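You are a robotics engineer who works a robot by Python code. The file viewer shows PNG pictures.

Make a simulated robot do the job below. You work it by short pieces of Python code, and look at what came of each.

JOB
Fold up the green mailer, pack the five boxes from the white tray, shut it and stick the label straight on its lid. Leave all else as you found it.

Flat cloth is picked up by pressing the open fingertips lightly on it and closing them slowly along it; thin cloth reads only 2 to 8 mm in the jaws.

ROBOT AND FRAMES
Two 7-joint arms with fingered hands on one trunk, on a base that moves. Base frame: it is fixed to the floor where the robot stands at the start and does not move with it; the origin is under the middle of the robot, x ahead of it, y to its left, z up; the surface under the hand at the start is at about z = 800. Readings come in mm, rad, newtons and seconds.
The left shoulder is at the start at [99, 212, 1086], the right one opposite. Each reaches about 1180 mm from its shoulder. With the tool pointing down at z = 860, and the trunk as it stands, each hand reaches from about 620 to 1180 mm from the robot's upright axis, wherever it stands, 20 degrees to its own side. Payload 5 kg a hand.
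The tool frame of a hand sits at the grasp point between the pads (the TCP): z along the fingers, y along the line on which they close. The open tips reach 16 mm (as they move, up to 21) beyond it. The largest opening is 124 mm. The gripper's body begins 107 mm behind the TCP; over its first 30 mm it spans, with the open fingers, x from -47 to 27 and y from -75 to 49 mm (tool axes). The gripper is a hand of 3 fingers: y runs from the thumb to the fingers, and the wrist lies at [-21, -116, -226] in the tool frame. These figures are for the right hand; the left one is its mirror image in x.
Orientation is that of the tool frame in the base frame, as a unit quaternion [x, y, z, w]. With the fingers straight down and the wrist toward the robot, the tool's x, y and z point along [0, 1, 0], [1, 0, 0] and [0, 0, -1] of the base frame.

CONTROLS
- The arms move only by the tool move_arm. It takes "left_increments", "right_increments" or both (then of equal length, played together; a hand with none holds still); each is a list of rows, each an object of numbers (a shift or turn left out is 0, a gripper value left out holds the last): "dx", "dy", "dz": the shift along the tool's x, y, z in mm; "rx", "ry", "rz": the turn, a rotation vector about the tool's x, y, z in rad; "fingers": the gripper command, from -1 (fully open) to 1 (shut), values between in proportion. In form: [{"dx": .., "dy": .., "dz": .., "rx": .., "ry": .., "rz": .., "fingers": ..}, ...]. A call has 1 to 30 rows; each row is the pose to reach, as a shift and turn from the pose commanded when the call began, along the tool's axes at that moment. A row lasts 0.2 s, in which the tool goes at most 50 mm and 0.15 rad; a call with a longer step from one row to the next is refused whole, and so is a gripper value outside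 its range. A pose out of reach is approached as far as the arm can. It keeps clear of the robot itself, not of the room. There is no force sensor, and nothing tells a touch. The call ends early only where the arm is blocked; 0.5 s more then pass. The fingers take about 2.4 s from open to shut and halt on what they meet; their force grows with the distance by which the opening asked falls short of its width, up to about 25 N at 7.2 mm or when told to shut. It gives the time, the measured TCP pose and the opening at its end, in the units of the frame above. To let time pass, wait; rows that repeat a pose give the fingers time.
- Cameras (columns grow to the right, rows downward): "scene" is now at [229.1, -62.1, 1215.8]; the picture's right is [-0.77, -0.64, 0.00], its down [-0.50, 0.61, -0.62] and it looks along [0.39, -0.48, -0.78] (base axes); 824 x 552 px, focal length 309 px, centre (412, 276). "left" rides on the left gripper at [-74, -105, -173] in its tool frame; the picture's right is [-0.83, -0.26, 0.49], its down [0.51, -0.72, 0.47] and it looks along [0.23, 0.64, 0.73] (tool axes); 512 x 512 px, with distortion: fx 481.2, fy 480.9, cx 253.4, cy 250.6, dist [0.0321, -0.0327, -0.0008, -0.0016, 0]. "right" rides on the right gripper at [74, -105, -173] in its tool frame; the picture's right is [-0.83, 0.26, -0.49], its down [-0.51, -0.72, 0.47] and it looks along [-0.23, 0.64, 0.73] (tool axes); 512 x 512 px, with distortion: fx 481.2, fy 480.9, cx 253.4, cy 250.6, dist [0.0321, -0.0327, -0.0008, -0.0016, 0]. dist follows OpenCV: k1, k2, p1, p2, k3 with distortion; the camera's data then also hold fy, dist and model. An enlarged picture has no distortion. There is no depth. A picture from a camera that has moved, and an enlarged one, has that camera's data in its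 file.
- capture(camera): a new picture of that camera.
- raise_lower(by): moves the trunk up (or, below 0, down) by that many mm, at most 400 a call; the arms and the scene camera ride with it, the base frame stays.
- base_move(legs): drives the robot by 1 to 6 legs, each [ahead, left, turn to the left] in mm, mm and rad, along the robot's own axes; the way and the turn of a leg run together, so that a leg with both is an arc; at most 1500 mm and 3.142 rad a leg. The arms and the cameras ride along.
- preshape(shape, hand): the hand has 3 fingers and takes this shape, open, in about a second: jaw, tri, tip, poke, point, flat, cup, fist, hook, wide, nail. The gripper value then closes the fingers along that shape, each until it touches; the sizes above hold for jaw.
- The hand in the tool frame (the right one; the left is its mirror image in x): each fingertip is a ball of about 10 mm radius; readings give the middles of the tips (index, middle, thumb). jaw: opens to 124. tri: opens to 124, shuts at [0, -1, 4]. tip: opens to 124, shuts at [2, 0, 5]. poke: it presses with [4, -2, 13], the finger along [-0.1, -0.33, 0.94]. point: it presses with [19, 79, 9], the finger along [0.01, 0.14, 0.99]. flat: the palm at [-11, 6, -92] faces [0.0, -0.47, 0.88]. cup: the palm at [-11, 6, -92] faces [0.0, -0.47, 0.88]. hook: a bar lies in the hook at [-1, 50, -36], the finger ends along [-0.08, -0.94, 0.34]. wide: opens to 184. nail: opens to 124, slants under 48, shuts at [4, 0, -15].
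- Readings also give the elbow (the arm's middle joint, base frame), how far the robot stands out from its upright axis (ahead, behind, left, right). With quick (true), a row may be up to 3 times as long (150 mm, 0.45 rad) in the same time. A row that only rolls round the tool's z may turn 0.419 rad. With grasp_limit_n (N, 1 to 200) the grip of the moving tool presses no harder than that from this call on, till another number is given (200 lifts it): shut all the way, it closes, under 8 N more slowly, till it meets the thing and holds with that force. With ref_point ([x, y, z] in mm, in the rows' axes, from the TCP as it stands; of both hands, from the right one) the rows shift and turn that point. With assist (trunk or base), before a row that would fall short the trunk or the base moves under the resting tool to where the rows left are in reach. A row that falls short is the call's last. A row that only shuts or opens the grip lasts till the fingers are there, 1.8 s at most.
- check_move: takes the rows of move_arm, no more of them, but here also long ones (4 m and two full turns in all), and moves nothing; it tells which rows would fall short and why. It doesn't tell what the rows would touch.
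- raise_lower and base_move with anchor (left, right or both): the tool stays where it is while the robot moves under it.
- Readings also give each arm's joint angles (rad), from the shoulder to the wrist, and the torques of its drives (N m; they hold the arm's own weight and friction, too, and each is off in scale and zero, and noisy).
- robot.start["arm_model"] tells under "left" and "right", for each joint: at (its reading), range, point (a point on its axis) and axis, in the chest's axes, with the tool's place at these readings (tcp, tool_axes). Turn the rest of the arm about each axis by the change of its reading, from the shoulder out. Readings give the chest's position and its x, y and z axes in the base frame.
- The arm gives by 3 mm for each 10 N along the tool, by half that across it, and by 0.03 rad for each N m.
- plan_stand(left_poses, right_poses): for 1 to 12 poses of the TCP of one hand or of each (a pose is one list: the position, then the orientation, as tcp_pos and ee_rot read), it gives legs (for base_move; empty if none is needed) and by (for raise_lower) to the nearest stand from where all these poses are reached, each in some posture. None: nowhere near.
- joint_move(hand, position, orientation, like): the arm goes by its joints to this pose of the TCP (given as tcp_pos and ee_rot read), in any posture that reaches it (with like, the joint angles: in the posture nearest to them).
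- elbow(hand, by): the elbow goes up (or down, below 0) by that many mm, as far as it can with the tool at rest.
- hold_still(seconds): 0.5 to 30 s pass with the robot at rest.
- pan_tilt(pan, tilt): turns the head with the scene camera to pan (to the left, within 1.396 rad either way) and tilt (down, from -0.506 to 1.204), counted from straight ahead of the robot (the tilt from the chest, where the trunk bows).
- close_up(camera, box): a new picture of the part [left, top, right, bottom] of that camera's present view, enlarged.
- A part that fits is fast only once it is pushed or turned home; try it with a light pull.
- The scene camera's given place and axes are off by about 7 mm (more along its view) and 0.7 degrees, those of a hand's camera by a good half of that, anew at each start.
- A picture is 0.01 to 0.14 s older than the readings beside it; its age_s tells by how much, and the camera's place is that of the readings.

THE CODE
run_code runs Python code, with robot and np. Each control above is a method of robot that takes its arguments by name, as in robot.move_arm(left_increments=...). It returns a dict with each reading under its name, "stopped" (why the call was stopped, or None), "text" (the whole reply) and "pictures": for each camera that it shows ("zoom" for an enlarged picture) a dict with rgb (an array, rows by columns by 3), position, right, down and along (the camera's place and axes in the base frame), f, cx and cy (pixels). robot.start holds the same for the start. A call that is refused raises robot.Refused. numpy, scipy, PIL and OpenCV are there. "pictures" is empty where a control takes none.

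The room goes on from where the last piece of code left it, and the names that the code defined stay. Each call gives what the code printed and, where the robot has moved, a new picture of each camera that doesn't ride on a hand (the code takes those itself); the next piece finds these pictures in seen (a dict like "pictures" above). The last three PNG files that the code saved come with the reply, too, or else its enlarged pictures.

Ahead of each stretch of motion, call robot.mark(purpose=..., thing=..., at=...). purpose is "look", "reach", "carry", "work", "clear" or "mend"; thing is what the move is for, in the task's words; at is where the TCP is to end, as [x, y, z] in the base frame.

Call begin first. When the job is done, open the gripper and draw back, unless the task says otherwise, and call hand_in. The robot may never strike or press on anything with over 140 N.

Request:
begin()

```text
The code runs in /workdir/runs/start0.
time_s: 0.0
left_tcp_pos: [589.3, -117.1, 969.2]
left_ee_rot: [0.707, 0.707, 0.0, 0.0]
left_opening: 123.5
left_shape: jaw
left_fingertips: [[-8.5, 70.4, 4.6], [15.8, 71.2, 4.7], [0.0, -71.9, 2.0]]
left_joint angles: [2.103, 0.284, -1.218, 2.164, 0.988, -2.011, 1.614]
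left_joint torques: [35.85, -1.35, 14.54, 1.98, -1.31, 0.28, 0.01]
left_elbow: [568.8, 315.9, 1055.8]
right_tcp_pos: [489.9, -630.9, 966.2]
right_ee_rot: [0.707, 0.707, -0.001, -0.002]
right_opening: 123.5
right_shape: jaw
right_fingertips: [[8.8, 72.1, 4.2], [-16.5, 71.8, 4.8], [0.1, -71.4, 2.3]]
right_joint angles: [0.775, 2.56, -0.859, 2.077, 0.155, 0.321, 2.002]
right_joint torques: [9.7, 29.16, 5.88, -8.65, 0.35, -0.17, 0.05]
right_elbow: [66.0, -497.6, 1468.3]
trunk travel left (down, up): [-275.0, 288.0]
robot x, y, heading: [-0.1, 1.9, 0.002]
stands out: [685.0, 297.0, 399.0, 725.0]
chest position: [83.5, -0.1, 1098.2]
chest axes: [[0.8074, 0.0, -0.59], [0.0, 1.0, 0.0], [0.59, 0.0, 0.8074]]
head pan, tilt: [-0.881, 0.902]
at 0 s; pictures: scene
```

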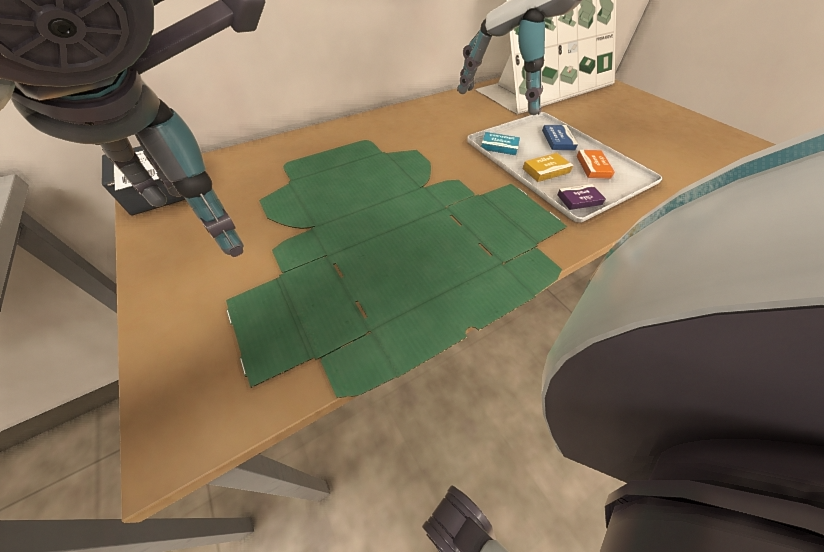

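```python
import numpy as np, json
from PIL import Image
print(robot.start.keys())
for k,v in robot.start.items():
    if k not in ('pictures','text'): print(k, v)
p=robot.start['pictures']['scene']
print({k:v for k,v in p.items() if k!='rgb'})
r=robot.close_up(camera='scene', box=[470,0,650,120])
print(r['text'])
r=robot.close_up(camera='scene', box=[210,120,590,410])
r=robot.close_up(camera='scene', box=[80,120,220,230])
```

```text
dict_keys(['stopped', 'text', 'time_s', 'left_tcp_pos', 'left_ee_rot', 'left_opening', 'left_shape', 'left_fingertips', 'left_joint angles', 'left_joint torques', 'left_elbow', 'right_tcp_pos', 'right_ee_rot', 'right_opening', 'right_shape', 'right_fingertips', 'right_joint angles', 'right_joint torques', 'right_elbow', 'trunk travel left (down, up)', 'robot x, y, heading', 'stands out', 'chest position', 'chest axes', 'head pan, tilt', 'pictures', 'arm_model'])
stopped None
time_s 0.0
left_tcp_pos [589.3, -117.1, 969.2]
left_ee_rot [0.707, 0.707, 0.0, 0.0]
left_opening 123.5
left_shape jaw
left_fingertips [[-8.5, 70.4, 4.6], [15.8, 71.2, 4.7], [0.0, -71.9, 2.0]]
left_joint angles [2.103, 0.284, -1.218, 2.164, 0.988, -2.011, 1.614]
left_joint torques [35.85, -1.35, 14.54, 1.98, -1.31, 0.28, 0.01]
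left_elbow [568.8, 315.9, 1055.8]
right_tcp_pos [489.9, -630.9, 966.2]
right_ee_rot [0.707, 0.707, -0.001, -0.002]
right_opening 123.5
right_shape jaw
right_fingertips [[8.8, 72.1, 4.2], [-16.5, 71.8, 4.8], [0.1, -71.4, 2.3]]
right_joint angles [0.775, 2.56, -0.859, 2.077, 0.155, 0.321, 2.002]
right_joint torques [9.7, 29.16, 5.88, -8.65, 0.35, -0.17, 0.05]
right_elbow [66.0, -497.6, 1468.3]
trunk travel left (down, up) [-275.0, 288.0]
robot x, y, heading [-0.1, 1.9, 0.002]
stands out [685.0, 297.0, 399.0, 725.0]
chest position [83.5, -0.1, 1098.2]
chest axes [[0.8074, 0.0, -0.59], [0.0, 1.0, 0.0], [0.59, 0.0, 0.8074]]
head pan, tilt [-0.881, 0.902]
arm_model {'left': {'at': [2.10295, 0.28501, -1.21876, 2.16351, 0.98838, -2.0101, 1.61443], 'range': [[-1.15192, 2.96706], [-0.40143, 2.56563], [-2.56563, 2.56563], [0.03491, 2.51327], [-2.86234, 2.86234], [-2.00713, 2.00713], [-3.00197, 3.00197]], 'point': [[20.0, 127.9, 0.0], [20.0, 211.7, 0.0], [138.7, 252.1, 69.9], [417.5, 313.9, 248.4], [384.1, 176.4, 283.6], [258.4, -95.1, 309.3], [311.1, -95.1, 293.3]], 'axis': [[0.0, -1.0, 0.0], [-0.5074, 0.0, 0.8617], [-0.827, -0.2812, -0.4869], [0.5598, -0.3308, -0.7597], [0.4184, 0.9042, -0.0855], [-0.2895, 0.0436, -0.9562], [-0.9571, -0.0001, 0.2898]], 'slides': [False, False, False, False, False, False, False], 'tcp': [485.0, -116.4, 195.5], 'tool_axes': [[-0.0001, 1.0, 0.0], [0.8074, 0.0001, 0.59], [0.59, 0.0001, -0.8074]]}, 'right': {'at': [0.7751, 2.56005, -0.85818, 2.07624, 0.15603, 0.32149, 2.00137], 'range': [[-1.15192, 2.96706], [-0.40143, 2.56563], [-2.56563, 2.56563], [0.03491, 2.51327], [-2.86234, 2.86234], [-2.00713, 2.00713], [-3.00197, 3.00197]], 'point': [[20.0, -128.0, 0.0], [20.0, -211.7, 0.0], [-63.9, -290.6, 85.7], [-232.5, -497.3, 291.3], [-104.0, -566.1, 291.9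], [180.2, -652.3, 247.3], [232.8, -652.3, 231.3]], 'axis': [[0.0, -1.0, 0.0], [-0.7143, 0.0, -0.6998], [-0.5847, -0.5494, 0.5969], [0.2891, 0.5463, 0.7861], [0.9463, -0.2871, -0.1485], [0.2632, 0.4174, 0.8698], [0.9571, 0.0001, -0.2896]], 'slides': [False, False, False, False, False, False, False], 'tcp': [406.7, -630.9, 133.5], 'tool_axes': [[-0.0001, 1.0, 0.0], [0.8073, 0.0001, 0.5901], [0.5901, 0.0001, -0.8073]]}}
{'position': array([ 229.1,  -62.1, 1215.8]), 'right': array([-0.7714, -0.6363,  0.    ]), 'down': array([-0.4994,  0.6054, -0.6197]), 'along': array([ 0.3944, -0.4781, -0.7848]), 'f': 308.8, 'cx': 412.0, 'cy': 276.0, 'age_s': 0.023}
4.58 times; it has an f, cx and cy of its own
at 0 s; pictures: 002_zoom.png, 003_zoom.png, 004_zoom.png
```

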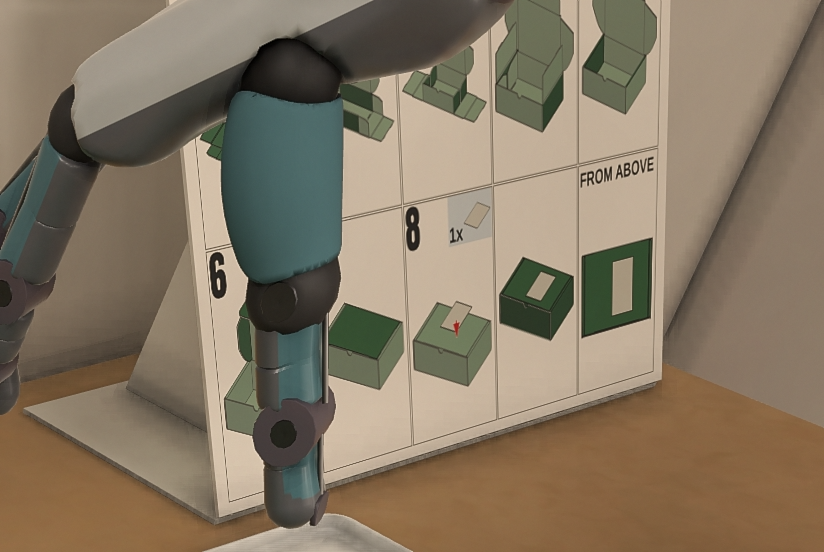

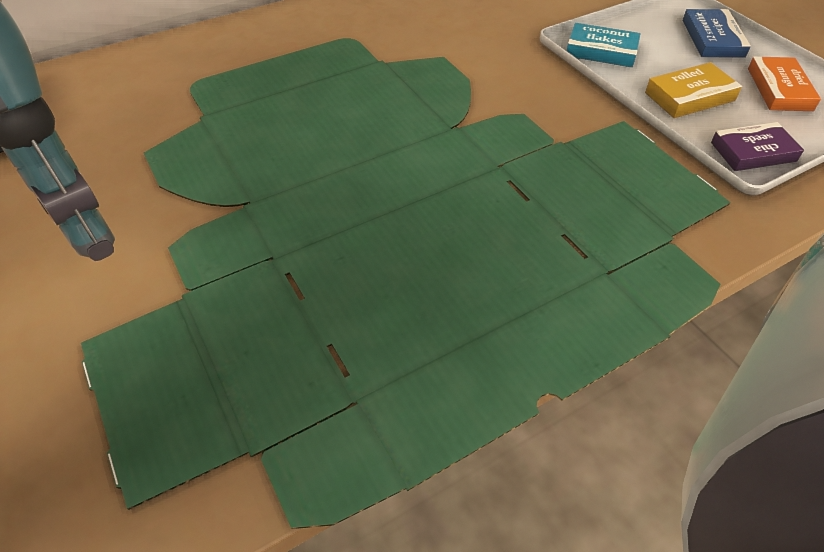

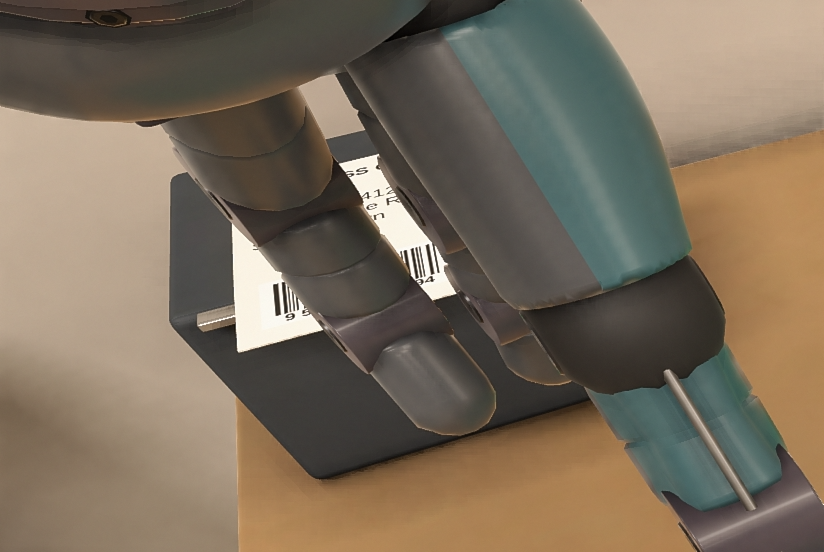

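```python
import cv2
from scipy.spatial.transform import Rotation as R
def cap(c):
    r=robot.capture(camera=c); return r['pictures'][c]
def save(p,name):
    Image.fromarray(p['rgb'] if isinstance(p,dict) else p).save(name)
pl=cap('left'); pr=cap('right'); ps=cap('scene')
save(pl,'l.png'); save(pr,'r.png')
print({k:v for k,v in pl.items() if k!='rgb'})
def ray(p,u,v):
    if 'dist' in p and p.get('dist') is not None:
        K=np.array([[p['f'],0,p['cx']],[0,p.get('fy',p['f']),p['cy']],[0,0,1]])
        xy=cv2.undistortPoints(np.array([[[u,v]]],float),K,np.array(p['dist'],float))[0,0]
    else:
        xy=[(u-p['cx'])/p['f'],(v-p['cy'])/p['f']]
    d=np.array(p['along'])+xy[0]*np.array(p['right'])+xy[1]*np.array(p['down'])
    return np.array(p['position']),d/np.linalg.norm(d)
def onz(p,u,v,z):
    o,d=ray(p,u,v); return o+d*(z-o[2])/d[2]
def proj(p,P):
    P=np.atleast_2d(np.array(P,float))-np.array(p['position'])
    x=P@np.array(p['right']);y=P@np.array(p['down']);z=P@np.array(p['along'])
    x=x/z;y=y/z
    if 'dist' in p and p.get('dist') is not None:
        k1,k2,p1,p2,k3=p['dist'];r2=x*x+y*y
        f=1+k1*r2+k2*r2**2+k3*r2**3
        x,y=x*f+2*p1*x*y+p2*(r2+2*x*x),y*f+p1*(r2+2*y*y)+2*p2*x*y
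    return np.stack([x*p['f']+p['cx'],y*p.get('fy',p['f'])+p['cy']],-1)
def ortho(p,x0,x1,y0,y1,z,s=1.0):
    # top view: up = +x, left = +y
    xs=np.arange(x1,x0,-1/s); ys=np.arange(y1,y0,-1/s)
    X,Y=np.meshgrid(xs,ys,indexing='ij')
    uv=proj(p,np.stack([X.ravel(),Y.ravel(),np.full(X.size,z)],-1)).astype(np.float32)
    return cv2.remap(p['rgb'],uv[:,0].reshape(X.shape),uv[:,1].reshape(X.shape),cv2.INTER_CUBIC)
o=ortho(ps,100,1000,-1000,200,800,1.0)
save(o,'o.png')
```

```text
{'position': array([ 484.9, -190.8, 1142.3]), 'right': array([-0.2606, -0.8307, -0.4919]), 'down': array([-0.7215,  0.5061, -0.4724]), 'along': array([ 0.6415,  0.2318, -0.7313]), 'f': 481.2, 'cx': 253.4, 'cy': 250.6, 'fy': 480.9, 'dist': array([ 0.0321, -0.0327, -0.0008, -0.0016,  0.    ]), 'model': 'radial', 'age_s': 0.03}
at 0 s; pictures: l.png, r.png, o.png
```

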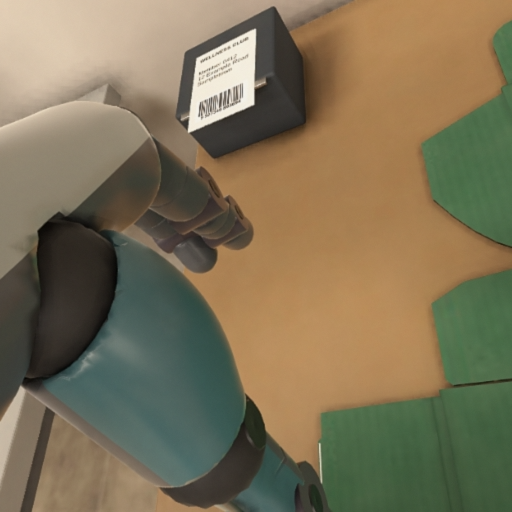

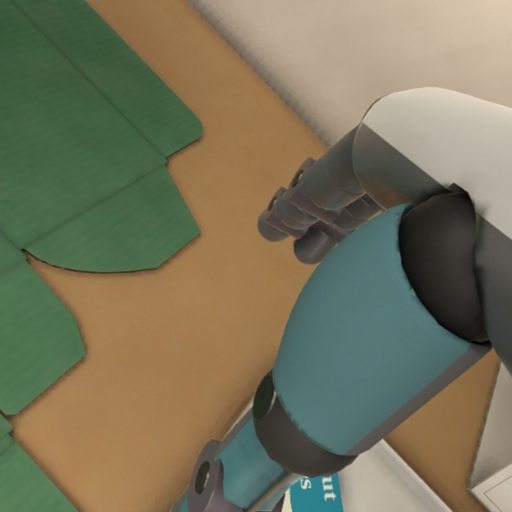

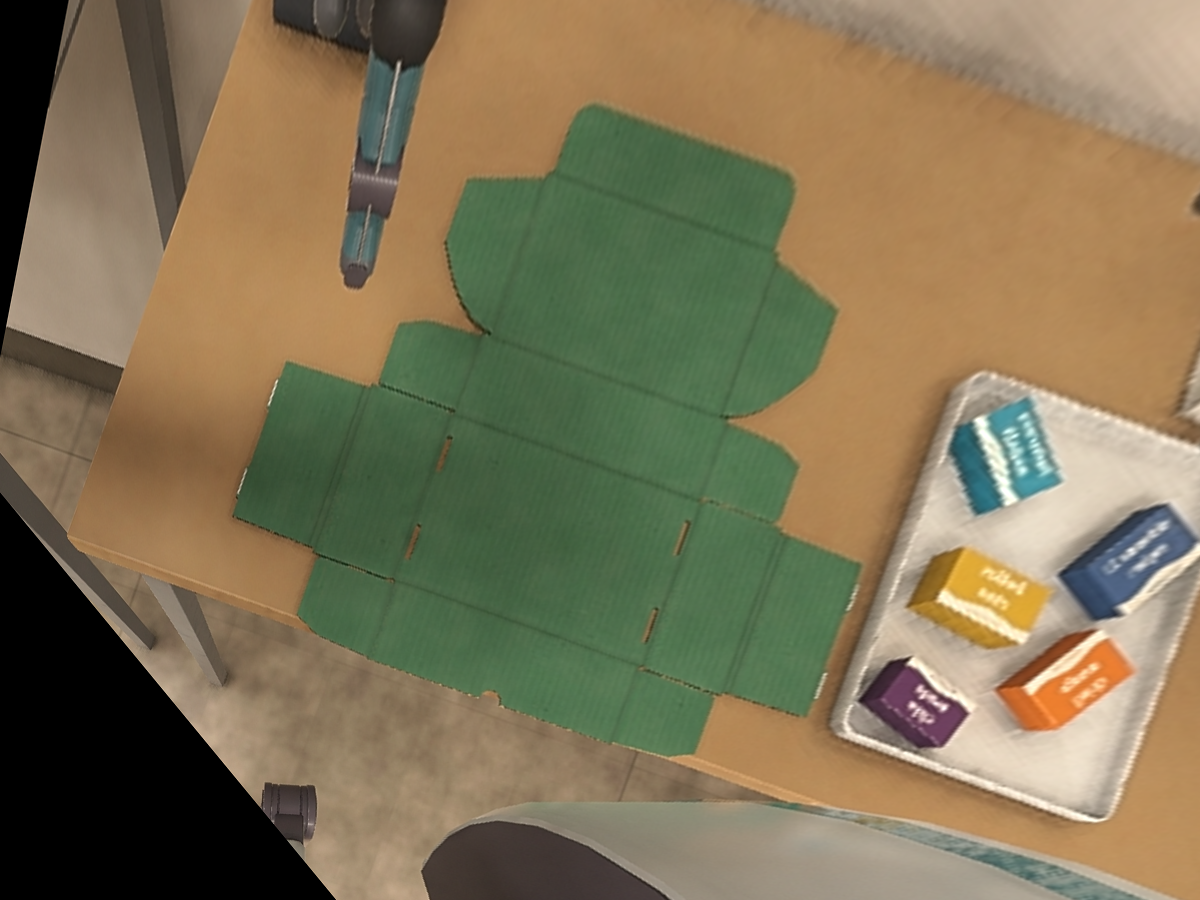

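```python
def zoom(c,box):
    r=robot.close_up(camera=c, box=[int(b) for b in box]); return r['pictures']['zoom']
Z0={}
for name,box in dict(a=[215,255,395,410],b=[400,170,580,320],c=[250,130,440,270],d=[310,200,510,350],t=[460,105,670,230]).items():
    Z0[name]=zoom('scene',box)
ps0=ps; pl0=pl; pr0=pr
robot.mark(purpose='look',thing='instruction card',at=[489.9,-630.9,966.2])
r=robot.pan_tilt(pan=-1.25,tilt=0.55)
print(r['text'])
p=r['pictures'].get('scene') or cap('scene')
save(p,'s.png')
```

```text
time_s: 1.2
left_tcp_pos: [589.3, -117.1, 969.2]
left_ee_rot: [0.707, 0.707, 0.0, 0.0]
left_opening: 123.5
left_shape: jaw
left_fingertips: [[-8.5, 70.4, 4.6], [15.8, 71.2, 4.7], [0.0, -71.9, 2.0]]
left_joint angles: [2.103, 0.284, -1.218, 2.164, 0.988, -2.011, 1.614]
left_joint torques: [36.56, -0.85, 14.79, 0.9, -1.2, 0.29, 0.13]
left_elbow: [568.8, 315.9, 1055.8]
right_tcp_pos: [489.9, -630.9, 966.2]
right_ee_rot: [0.707, 0.707, -0.001, -0.002]
right_opening: 123.7
right_shape: jaw
right_fingertips: [[8.8, 72.1, 4.2], [-16.5, 71.8, 4.8], [0.1, -71.4, 2.3]]
right_joint angles: [0.775, 2.56, -0.859, 2.077, 0.155, 0.321, 2.002]
right_joint torques: [9.57, 29.66, 6.11, -8.67, 0.32, -0.24, 0.09]
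right_elbow: [66.0, -497.6, 1468.3]
trunk travel left (down, up): [-275.0, 288.0]
robot x, y, heading: [-0.1, 1.9, 0.002]
stands out: [685.0, 297.0, 399.0, 725.0]
chest position: [83.5, -0.1, 1098.2]
chest axes: [[0.8074, 0.0, -0.59], [0.0, 1.0, 0.0], [0.59, 0.0, 0.8074]]
head pan, tilt: [-1.248, 0.55]
at 1 s; pictures: scene, s.png
```

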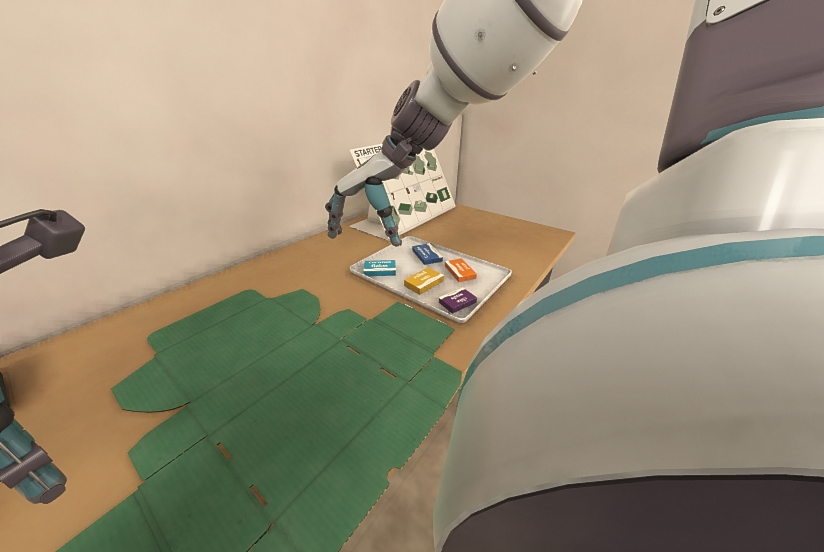

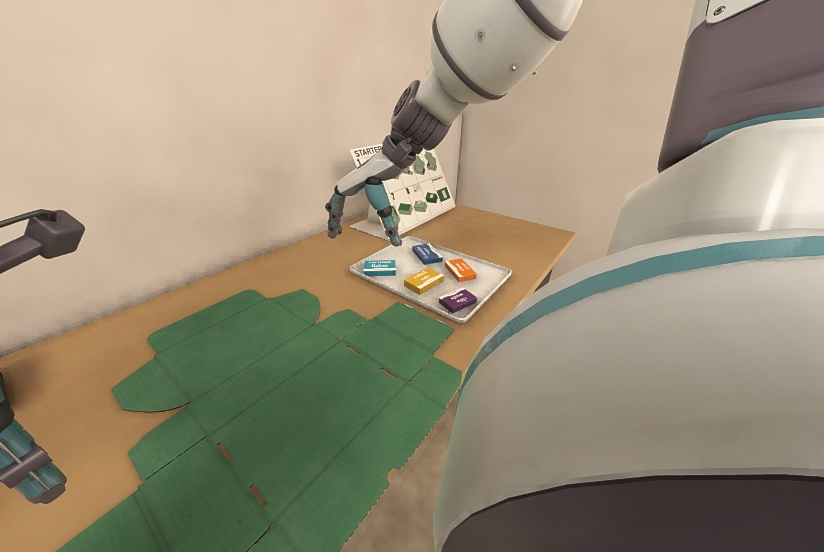

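```python
ps1=p
z=zoom('scene',[335,130,475,240]); save(z,'z1.png')
save(Z0['a'],'z2.png'); save(Z0['t'],'z3.png')
```

```text
at 1 s; pictures: z1.png, z2.png, z3.png
```

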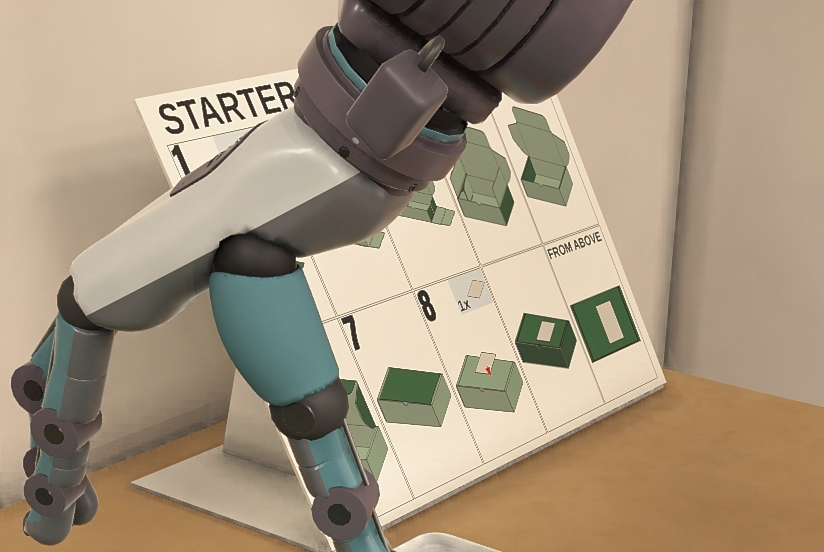

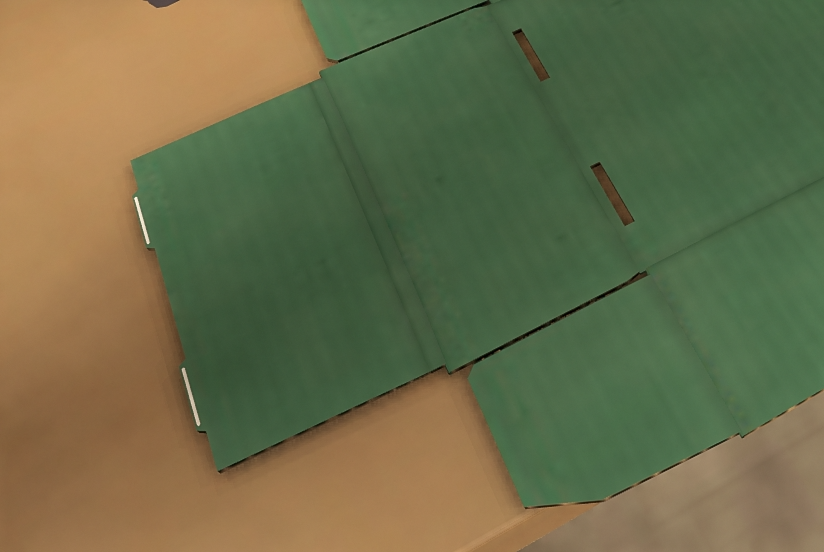

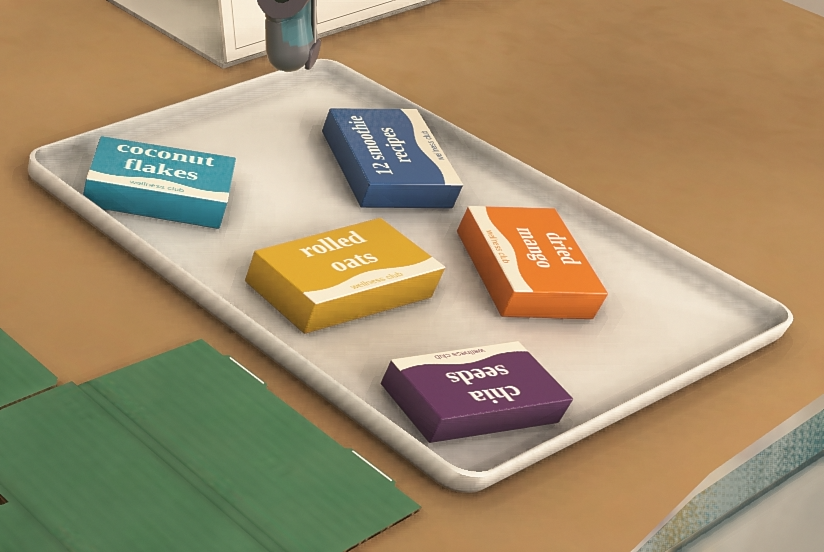

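```python
from PIL import ImageDraw
BX=dict(o=np.array([460.,-345.]),a=np.radians(-19.3))
def B2W(P,F=None):
    F=F or BX
    P=np.array(P,float); c,s=np.cos(F['a']),np.sin(F['a'])
    out=P.copy()
    out[...,0]=F['o'][0]+c*P[...,0]-s*P[...,1]
    out[...,1]=F['o'][1]+s*P[...,0]+c*P[...,1]
    return out
def W2B(P,F=None):
    F=F or BX
    P=np.array(P,float); c,s=np.cos(F['a']),np.sin(F['a'])
    out=P.copy(); dx=P[...,0]-F['o'][0]; dy=P[...,1]-F['o'][1]
    out[...,0]=c*dx+s*dy; out[...,1]=-s*dx+c*dy
    return out
def orthoB(ps,x0,x1,y0,y1,z,s=2.0,grid=20,F=None):
    if isinstance(ps,dict): ps=[ps]
    xs=np.arange(x1,x0,-1/s); ys=np.arange(y1,y0,-1/s)
    X,Y=np.meshgrid(xs,ys,indexing='ij')
    W=B2W(np.stack([X.ravel(),Y.ravel(),np.full(X.size,float(z))],-1),F)
    out=np.zeros(X.shape+(3,),np.uint8)
    for p in ps:
        uv=proj(p,W).astype(np.float32)
        zc=((W-np.array(p['position']))@np.array(p['along'])).reshape(X.shape)
        U=uv[:,0].reshape(X.shape);V=uv[:,1].reshape(X.shape)
        im=cv2.remap(p['rgb'],U,V,cv2.INTER_CUBIC)
        h,w=p['rgb'].shape[:2]
        m=(U>1)&(U<w-2)&(V>1)&(V<h-2)&(zc>0)
        out[m]=im[m]
    im=Image.fromarray(out); d=ImageDraw.Draw(im)
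    if grid:
        for x in np.arange(np.ceil(x0/grid)*grid,x1,grid):
            r=(x1-x)*s; d.line([(0,r),(8,r)],fill=(255,255,0)); d.text((10,r-5),str(int(x)),fill=(255,255,0))
            for y in np.arange(np.ceil(y0/grid)*grid,y1,grid):
                c=(y1-y)*s; d.ellipse([c-1,r-1,c+1,r+1],fill=(255,255,0))
        for y in np.arange(np.ceil(y0/grid)*grid,y1,grid):
            c=(y1-y)*s; d.line([(c,0),(c,8)],fill=(255,255,0)); d.text((c-10,10),str(int(y)),fill=(255,255,0))
    return np.array(im)
save(orthoB([ps0,Z0['c'],Z0['b'],Z0['a'],Z0['d']],-200,440,-340,340,803,2.0),'o.png')
save(orthoB([pl0,pr0],-200,640,-440,540,803,1.2,grid=40),'o2.png')
```

```text
at 1 s; pictures: o.png, o2.png
```

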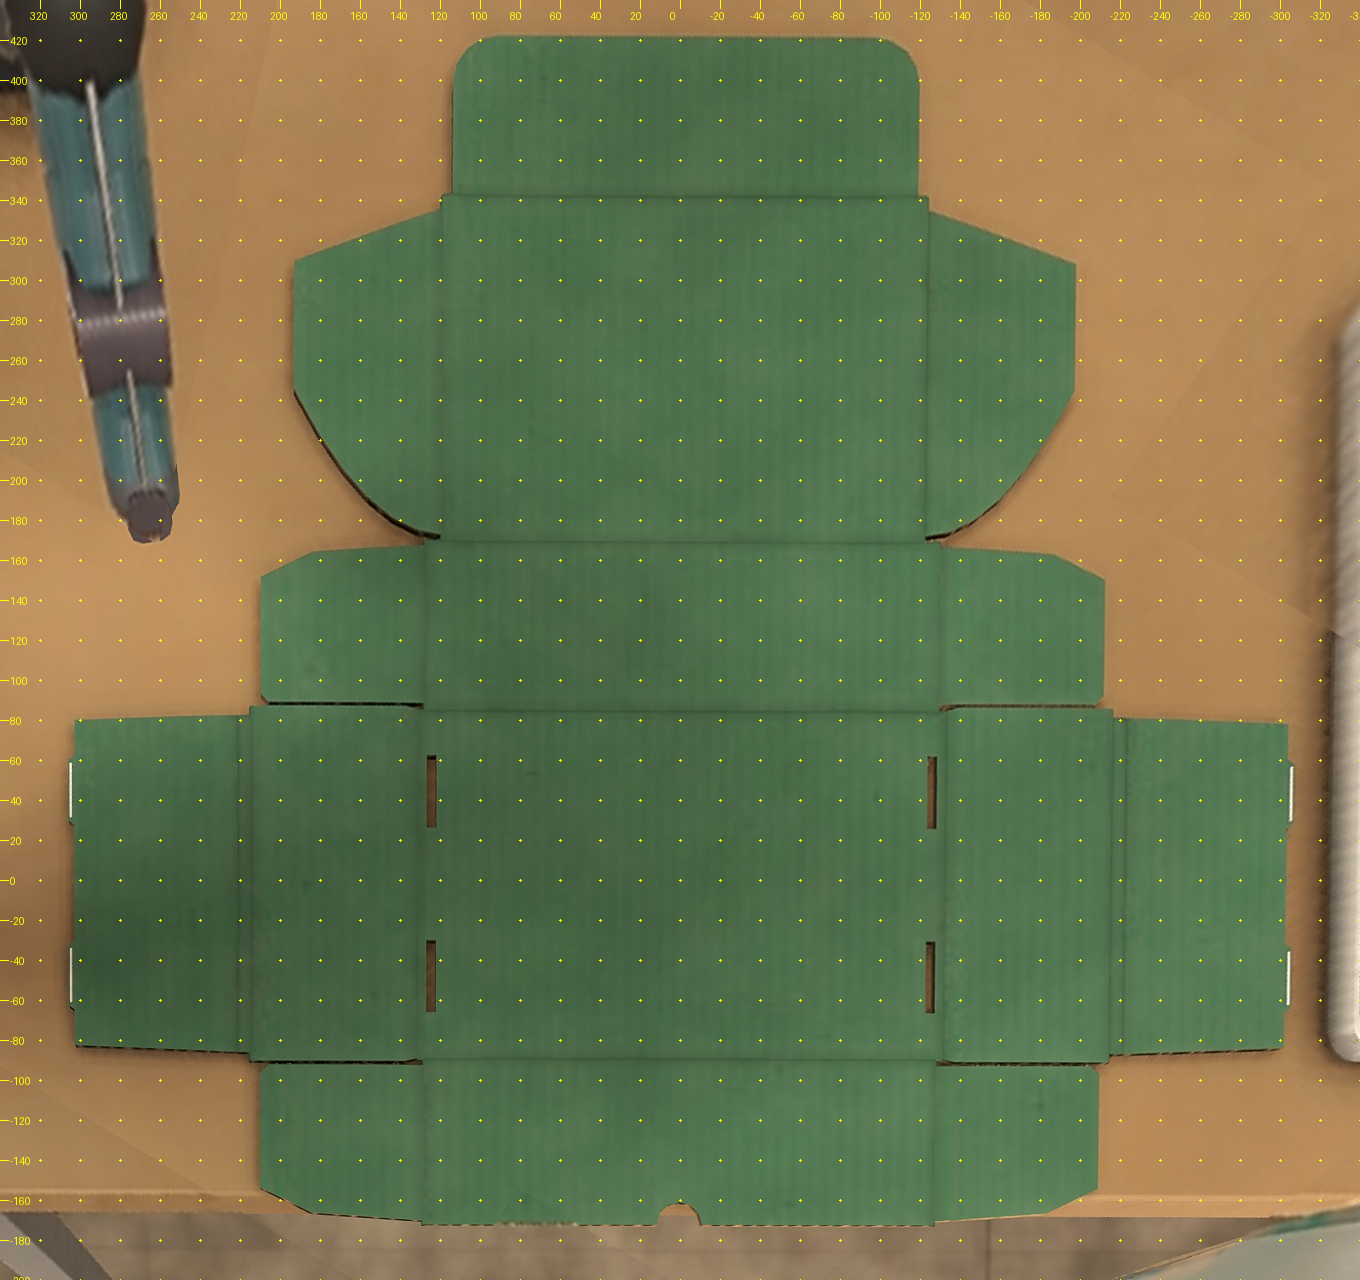

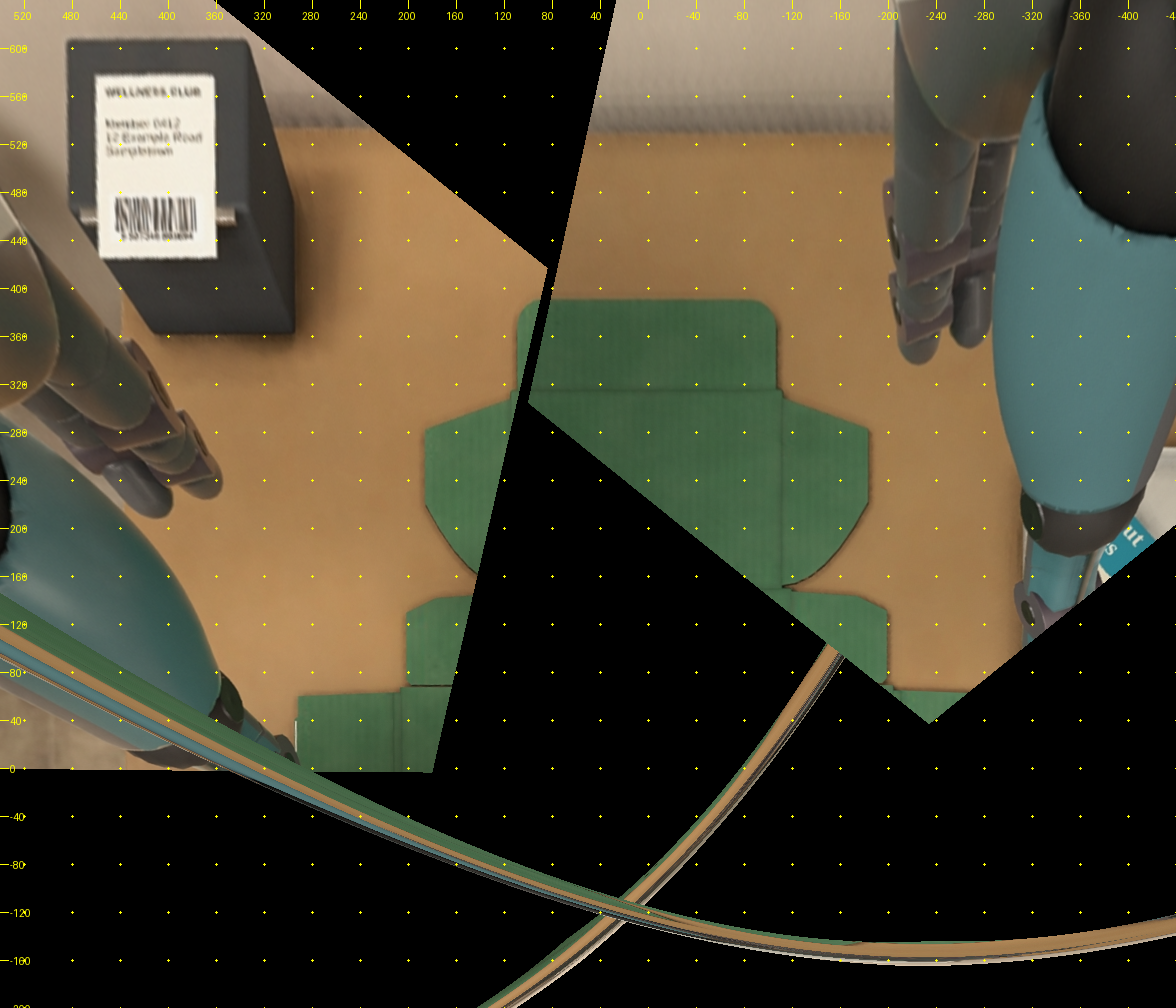

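```python
z1=zoom('left',[400,120,512,260]); save(z1,'z1.png')
z2=zoom('right',[240,150,350,270]); save(z2,'z2.png')
z3=zoom('scene',[0,400,200,540]); save(z3,'z3.png')
```

```text
at 1 s; pictures: z1.png, z2.png, z3.png
```

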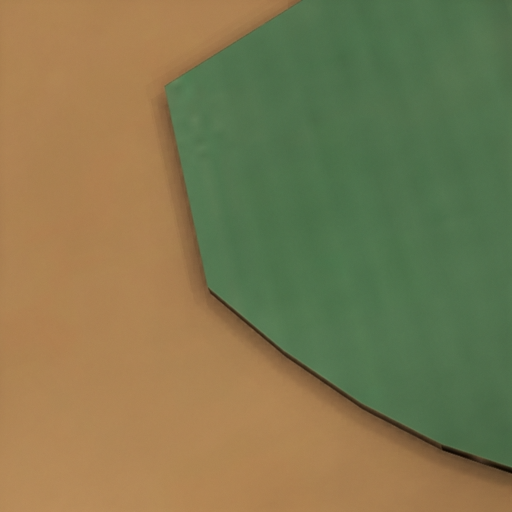

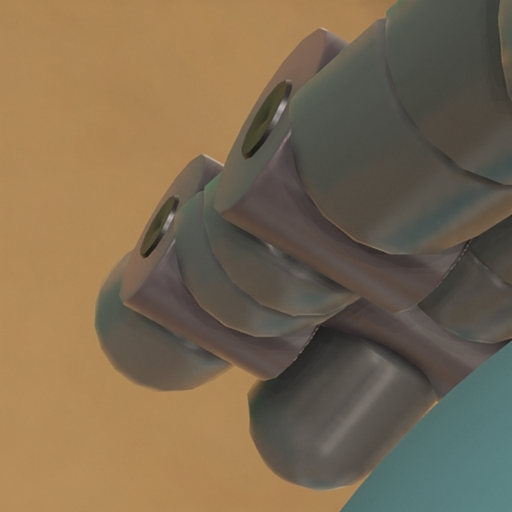

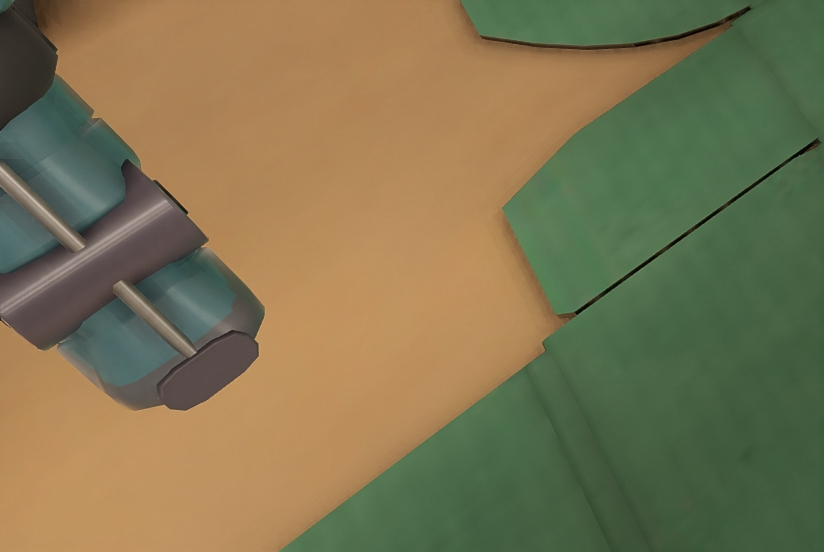

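```python
z1=zoom('scene',[350,370,490,510]); save(z1,'z1.png')
z2=zoom('scene',[310,180,420,260]); save(z2,'z2.png')
z3=zoom('left',[280,380,400,512]); save(z3,'z3.png')
```

```text
at 1 s; pictures: z1.png, z2.png, z3.png
```

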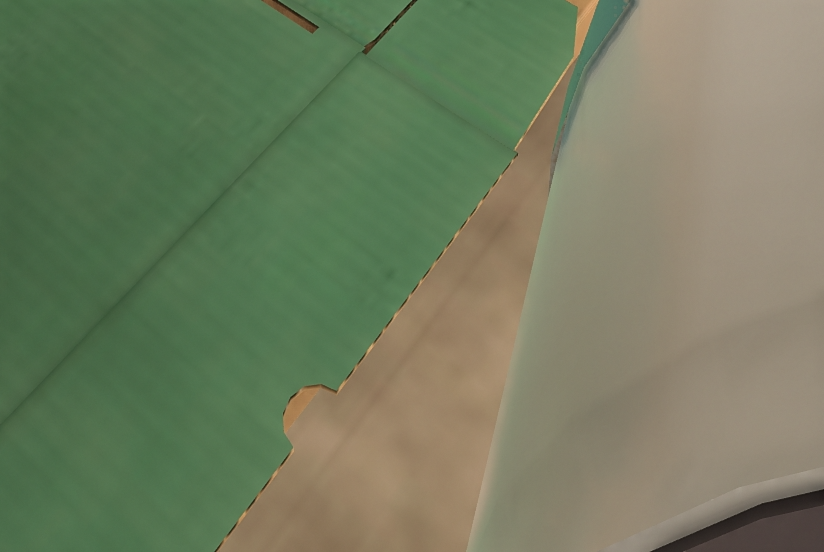

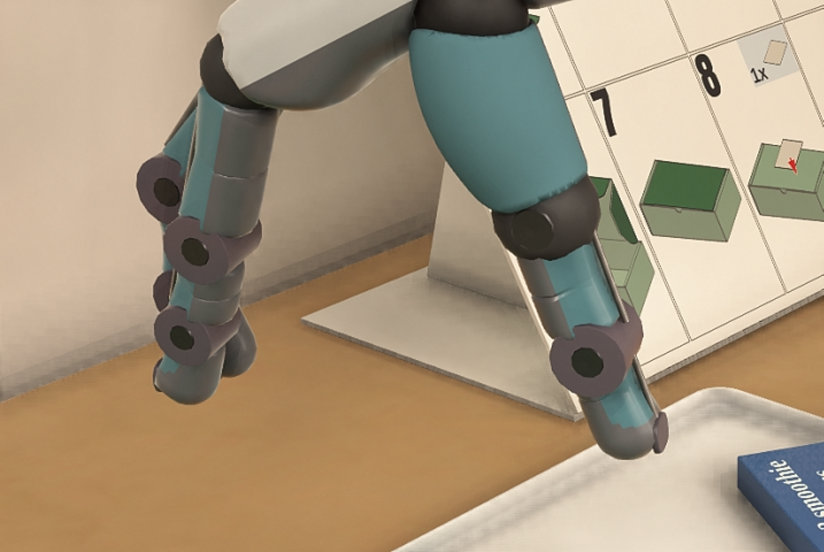

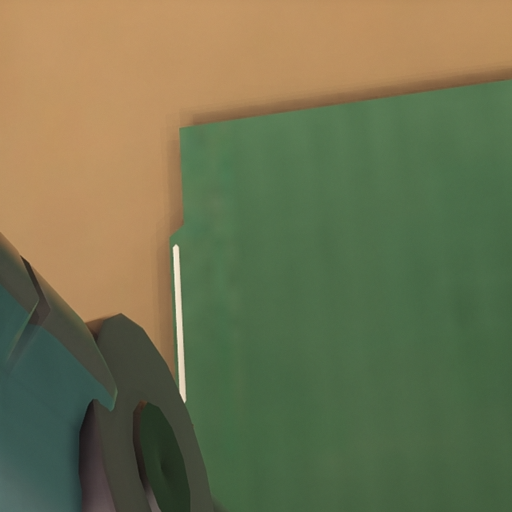

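```python
from scipy.optimize import least_squares
AM=robot.start['arm_model']
def rot(ax,a):
    ax=np.asarray(ax,float); ax=ax/np.linalg.norm(ax); K=np.array([[0,-ax[2],ax[1]],[ax[2],0,-ax[0]],[-ax[1],ax[0],0]])
    return np.eye(3)+np.sin(a)*K+(1-np.cos(a))*K@K
ARM={h:dict(at=np.array(AM[h]['at']),rng=np.array(AM[h]['range']),pt=np.array(AM[h]['point']),ax=np.array(AM[h]['axis'])/np.linalg.norm(AM[h]['axis'],axis=1)[:,None],tcp=np.array(AM[h]['tcp']),R=R.from_matrix(np.array(AM[h]['tool_axes']).T).as_matrix()) for h in ('left','right')}
def fk(h,q,chest,full=False):
    A=ARM[h]; Rm=chest[1].copy(); t=chest[0].copy(); pts=[];axs=[]
    for i in range(7):
        pts.append(Rm@A['pt'][i]+t); axs.append(Rm@A['ax'][i])
        Ri=rot(A['ax'][i],q[i]-A['at'][i]); ti=A['pt'][i]-Ri@A['pt'][i]
        t=Rm@ti+t; Rm=Rm@Ri
    p=Rm@A['tcp']+t; Rt=Rm@A['R']
    return (p,Rt,np.array(pts),np.array(axs)) if full else (p,Rt)
def ik(h,p,Rt,chest,q0,iters=100,margin=0.05):
    A=ARM[h]; q=np.array(q0,float); lo=A['rng'][:,0]+margin; hi=A['rng'][:,1]-margin
    q=np.clip(q,lo,hi)
    for it in range(iters):
        pp,RR,pts,axs=fk(h,q,chest,True)
        e=np.r_[(p-pp)/300,R.from_matrix(Rt@RR.T).as_rotvec()]
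        if np.linalg.norm(e)<1e-3: break
        J=np.vstack([np.cross(axs,pp-pts).T/300,axs.T])
        free=np.ones(7,bool)
        for k in range(3):
            Jf=J*free
            dq=Jf.T@np.linalg.solve(Jf@Jf.T+1e-3*np.eye(6),e)
            bad=((q<=lo+1e-6)&(dq<0))|((q>=hi-1e-6)&(dq>0))
            if not (bad&free).any(): break
            free&=~bad
        n=np.abs(dq).max()
        if n>0.3: dq*=0.3/n
        q=np.clip(q+dq,lo,hi)
    return q,np.linalg.norm(e)
def chest_of(r): return (np.array(r['chest position']),R.from_matrix(np.array(r['chest axes']).T).as_matrix())
st=robot.start
for h in ('left','right'):
    p_,R_,pts,axs=fk(h,st[h+'_joint angles'],chest_of(st),True); print(h,p_.round(1),pts.round(0).tolist())
N0=np.array([[0,1,0],[1,0,0],[0,0,-1.]]).T
def ori(yaw=0,pitch=0,roll=0):
    # box-frame tool orientation. yaw about z; pitch>0: fingers slant toward tool +y (forward); roll about tool y
    return rot([0,0,1],np.radians(yaw))@N0@rot([1,0,0],np.radians(-pitch))@rot([0,1,0],np.radians(roll))
print(ori(0,30).round(2))
def quatW(Rb,F=None):
    F=F or BX
    return R.from_matrix(rot([0,0,1],F['a'])@Rb).as_quat()
def poseW(p,Rb): return list(B2W(p))+list(quatW(Rb))
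Lp=[poseW([0,60,820],ori(-60)),poseW([-100,0,850],ori(-30)),poseW([0,280,830],ori(-90)),poseW([380,350,900],ori(0,30))]
Rp=[poseW([0,-60,820],ori(60)),poseW([-170,0,810],ori(0,40)),poseW([0,-280,830],ori(90)),poseW([100,-500,820],ori(0))]
print(robot.plan_stand(left_poses=Lp,right_poses=Rp))
```

```text
left [ 590.1 -116.8  970.3] [[100.0, 128.0, 1086.0], [100.0, 212.0, 1086.0], [237.0, 252.0, 1073.0], [567.0, 313.0, 1052.0], [561.0, 176.0, 1101.0], [474.0, -95.0, 1196.0], [507.0, -95.0, 1152.0]]
right [ 490.1 -631.   965.5] [[100.0, -128.0, 1086.0], [100.0, -212.0, 1086.0], [82.0, -291.0, 1205.0], [68.0, -497.0, 1471.0], [172.0, -566.0, 1395.0], [375.0, -652.0, 1191.0], [408.0, -652.0, 1147.0]]
[[ 0.    0.87  0.5 ]
 [ 1.    0.    0.  ]
 [ 0.    0.5  -0.87]]
{'stopped': None, 'text': 'legs: [[75.0, 0.0, 0.0]]\nby: 200.0', 'legs': [[75.0, 0.0, 0.0]], 'by': 200.0, 'pictures': {}}
at 1 s; pictures: scene
```

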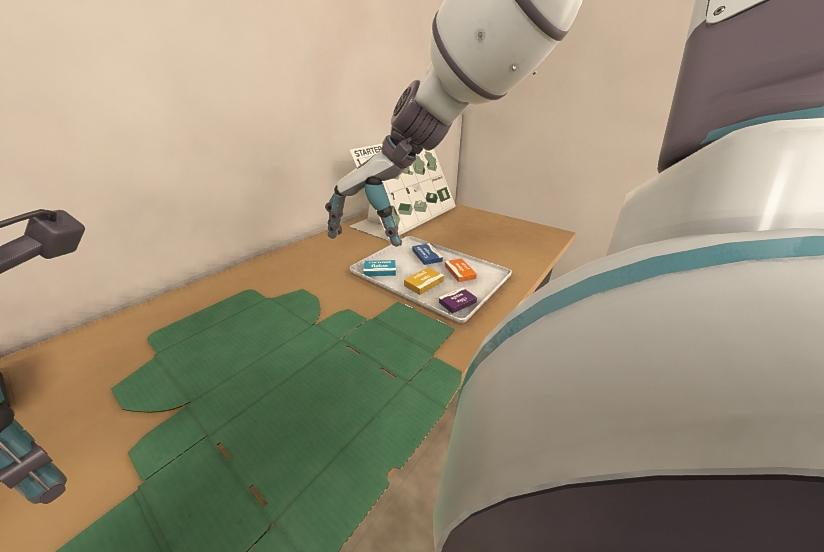

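```python
rng=np.random.default_rng(0)
def ik_multi(h,p,Rt,chest,n=12,margin=0.1):
    sols=[]
    for k in range(n):
        q0=rng.uniform(ARM[h]['rng'][:,0],ARM[h]['rng'][:,1])
        q,e=ik(h,p,Rt,chest,q0,60,margin)
        if e<2e-3: sols.append(q)
    return sols
def chestB(dist,zc,pitch): return (np.array([-dist,0,zc]),rot([0,1,0],np.radians(pitch)))
tests={'front':([-170,0,810],ori(0,40)),'front2':([-90,0,870],ori(0,10)),'ctr':([0,-60,820],ori(60)),'side':([0,-280,830],ori(90,30)),'side2':([0,-120,840],ori(90,0)),
'ear':([130,-200,820],ori(90,40)),'back':([110,-100,870],ori(130,50)),'tray':([100,-500,820],ori(0)),'label':([380,-350,900],ori(0,50)),'tuck':([-60,0,950],ori(0,0)),'wing':([100,-130,950],ori(90,60))}
import time
t0=time.time()
for dist,zc,pitch in [(460,1098,36),(600,1098,36),(500,1300,20),(600,1300,20),(700,1300,20),(600,1380,10)]:
    ch=chestB(dist,zc,pitch); out=[]
    for k,(p_,R_) in tests.items():
        s=ik_multi('right',np.array(p_,float),R_,ch,8)
        ez=[fk('right',q,ch,True)[2][3][2] for q in s]
        out.append(f"{k}:{len(s)}"+(f"({min(ez):.0f}-{max(ez):.0f})" if s else ''))
    print(dist,zc,' '.join(out))
print(time.time()-t0)
```

```text
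460 1098 front:0 front2:0 ctr:4(732-1089) side:6(703-1346) side2:1(1221-1221) ear:3(685-1229) back:4(791-1160) tray:6(706-1409) label:5(702-1118) tuck:0 wing:6(687-1304)
600 1098 front:0 front2:0 ctr:4(780-1273) side:5(730-1272) side2:5(775-1224) ear:6(959-1171) back:0 tray:4(781-1120) label:4(756-1177) tuck:1(1036-1036) wing:5(818-1219)
500 1300 front:2(924-929) front2:0 ctr:1(822-822) side:6(892-1385) side2:5(879-1398) ear:3(880-1201) back:0 tray:6(845-1461) label:4(859-1274) tuck:0 wing:2(858-1325)
600 1300 front:3(850-923) front2:4(815-936) ctr:5(840-1319) side:5(935-1297) side2:4(869-1333) ear:6(998-1200) back:0 tray:7(1019-1429) label:4(963-1134) tuck:2(1290-1517) wing:3(907-1242)
700 1300 front:2(828-1045) front2:3(829-1204) ctr:4(1057-1355) side:1(1137-1137) side2:5(915-1136) ear:0 back:0 tray:8(934-1344) label:7(1025-1174) tuck:6(868-1499) wing:2(1062-1101)
600 1380 front:4(934-1073) front2:2(907-910) ctr:4(1014-1263) side:5(958-1292) side2:3(932-1080) ear:3(1064-1214) back:0 tray:5(1007-1382) label:4(1013-1116) tuck:4(907-1325) wing:4(1081-1282)
10.174718856811523
at 1 s; pictures: none, as the robot has not moved
```

```python
tgt=B2W([-620,0,0])[:2]; th=BX['a']
x,y,hd=st['robot x, y, heading']
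# leg is an arc: solve for twist
d=rot([0,0,1],-hd)[:2,:2]@(tgt-np.array([x,y])); w=th-hd
V=np.array([[np.sin(w)/w,-(1-np.cos(w))/w],[(1-np.cos(w))/w,np.sin(w)/w]])
leg=np.linalg.solve(V,d); print(tgt,leg,w)
robot.mark(purpose='reach',thing='green mailer',at=[float(v) for v in B2W([-30,-117,1170])])
r=robot.raise_lower(by=200)
print(r['stopped'],r['chest position'],r['chest axes'],r['left_tcp_pos'],r['right_tcp_pos'])
r=robot.base_move(legs=[[float(leg[0]),float(leg[1]),float(w)]])
print(r['text'])
```

```text
[-125.15658998 -140.08107652] [-100.12610282 -161.60766008] -0.33884854563490563
None [42.3, -1.3, 1291.4] [[0.9195, 0.0001, -0.3931], [-0.0001, 1.0, 0.0001], [0.3931, -0.0001, 0.9195]] [590.5, -117.4, 1168.5] [490.6, -630.3, 1164.3]
time_s: 6.9
left_tcp_pos: [391.5, -446.8, 1170.5]
left_ee_rot: [0.815, 0.579, 0.002, 0.0]
left_opening: 123.5
left_shape: jaw
left_fingertips: [[-8.5, 70.4, 4.6], [15.8, 71.2, 4.7], [0.0, -71.9, 2.0]]
left_joint angles: [1.817, 0.276, -1.159, 2.084, 0.911, -2.011, 1.489]
left_joint torques: [37.4, -1.03, 14.58, 3.23, -1.29, 0.29, 0.26]
left_elbow: [472.6, -25.3, 1223.3]
right_tcp_pos: [127.9, -901.7, 1165.3]
right_ee_rot: [0.815, 0.579, 0.0, 0.0]
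right_opening: 123.7
right_shape: jaw
right_fingertips: [[8.8, 72.1, 4.2], [-16.5, 71.8, 4.8], [0.1, -71.4, 2.3]]
right_joint angles: [0.454, 2.559, -0.784, 2.019, 0.234, 0.325, 1.984]
right_joint torques: [13.09, 29.14, 4.95, -9.52, 0.32, -0.36, 0.1]
right_elbow: [-224.2, -633.5, 1667.0]
trunk travel left (down, up): [-474.0, 90.0]
robot x, y, heading: [-122.6, -144.4, -0.335]
stands out: [684.0, 260.0, 394.0, 725.0]
chest position: [-86.7, -158.2, 1292.1]
chest axes: [[0.8689, -0.3025, -0.3918], [0.3289, 0.9443, 0.0004], [0.3699, -0.1292, 0.92]]
head pan, tilt: [-1.248, 0.55]
at 7 s; pictures: scene
```

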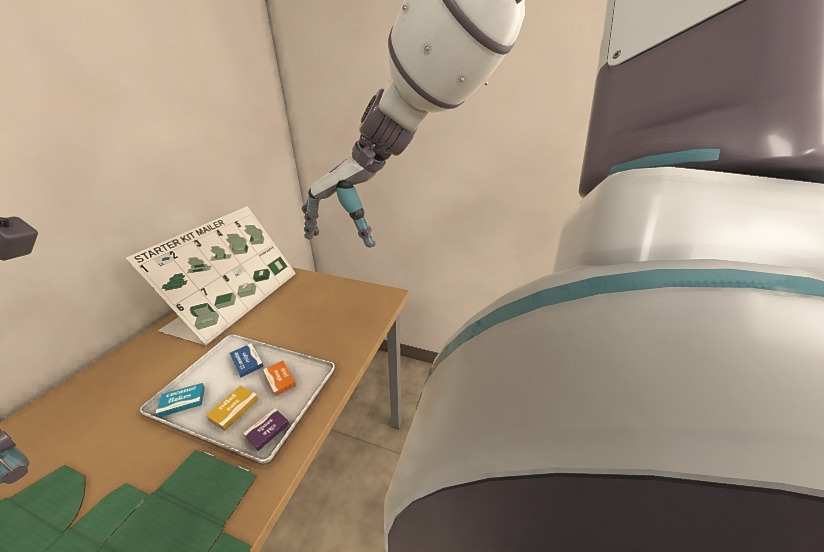

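```python
ps2=cap('scene'); 
z=zoom('scene',[120,200,305,350]); 
Zc=zoom('scene',[130,225,230,300]); Zc2=zoom('scene',[195,210,300,300])
Zt2=zoom('scene',[135,325,345,470])
Zh2=zoom('scene',[280,130,420,260])
st2=r
src=np.float32([[0,0]])
save(z,'z1.png'); save(Zc,'z2.png'); save(Zc2,'z3.png')
robot.mark(purpose='look',thing='green mailer',at=r['left_tcp_pos'])
r=robot.pan_tilt(pan=0.0,tilt=0.45)
```

```text
at 9 s; pictures: scene, z1.png, z2.png, z3.png
```

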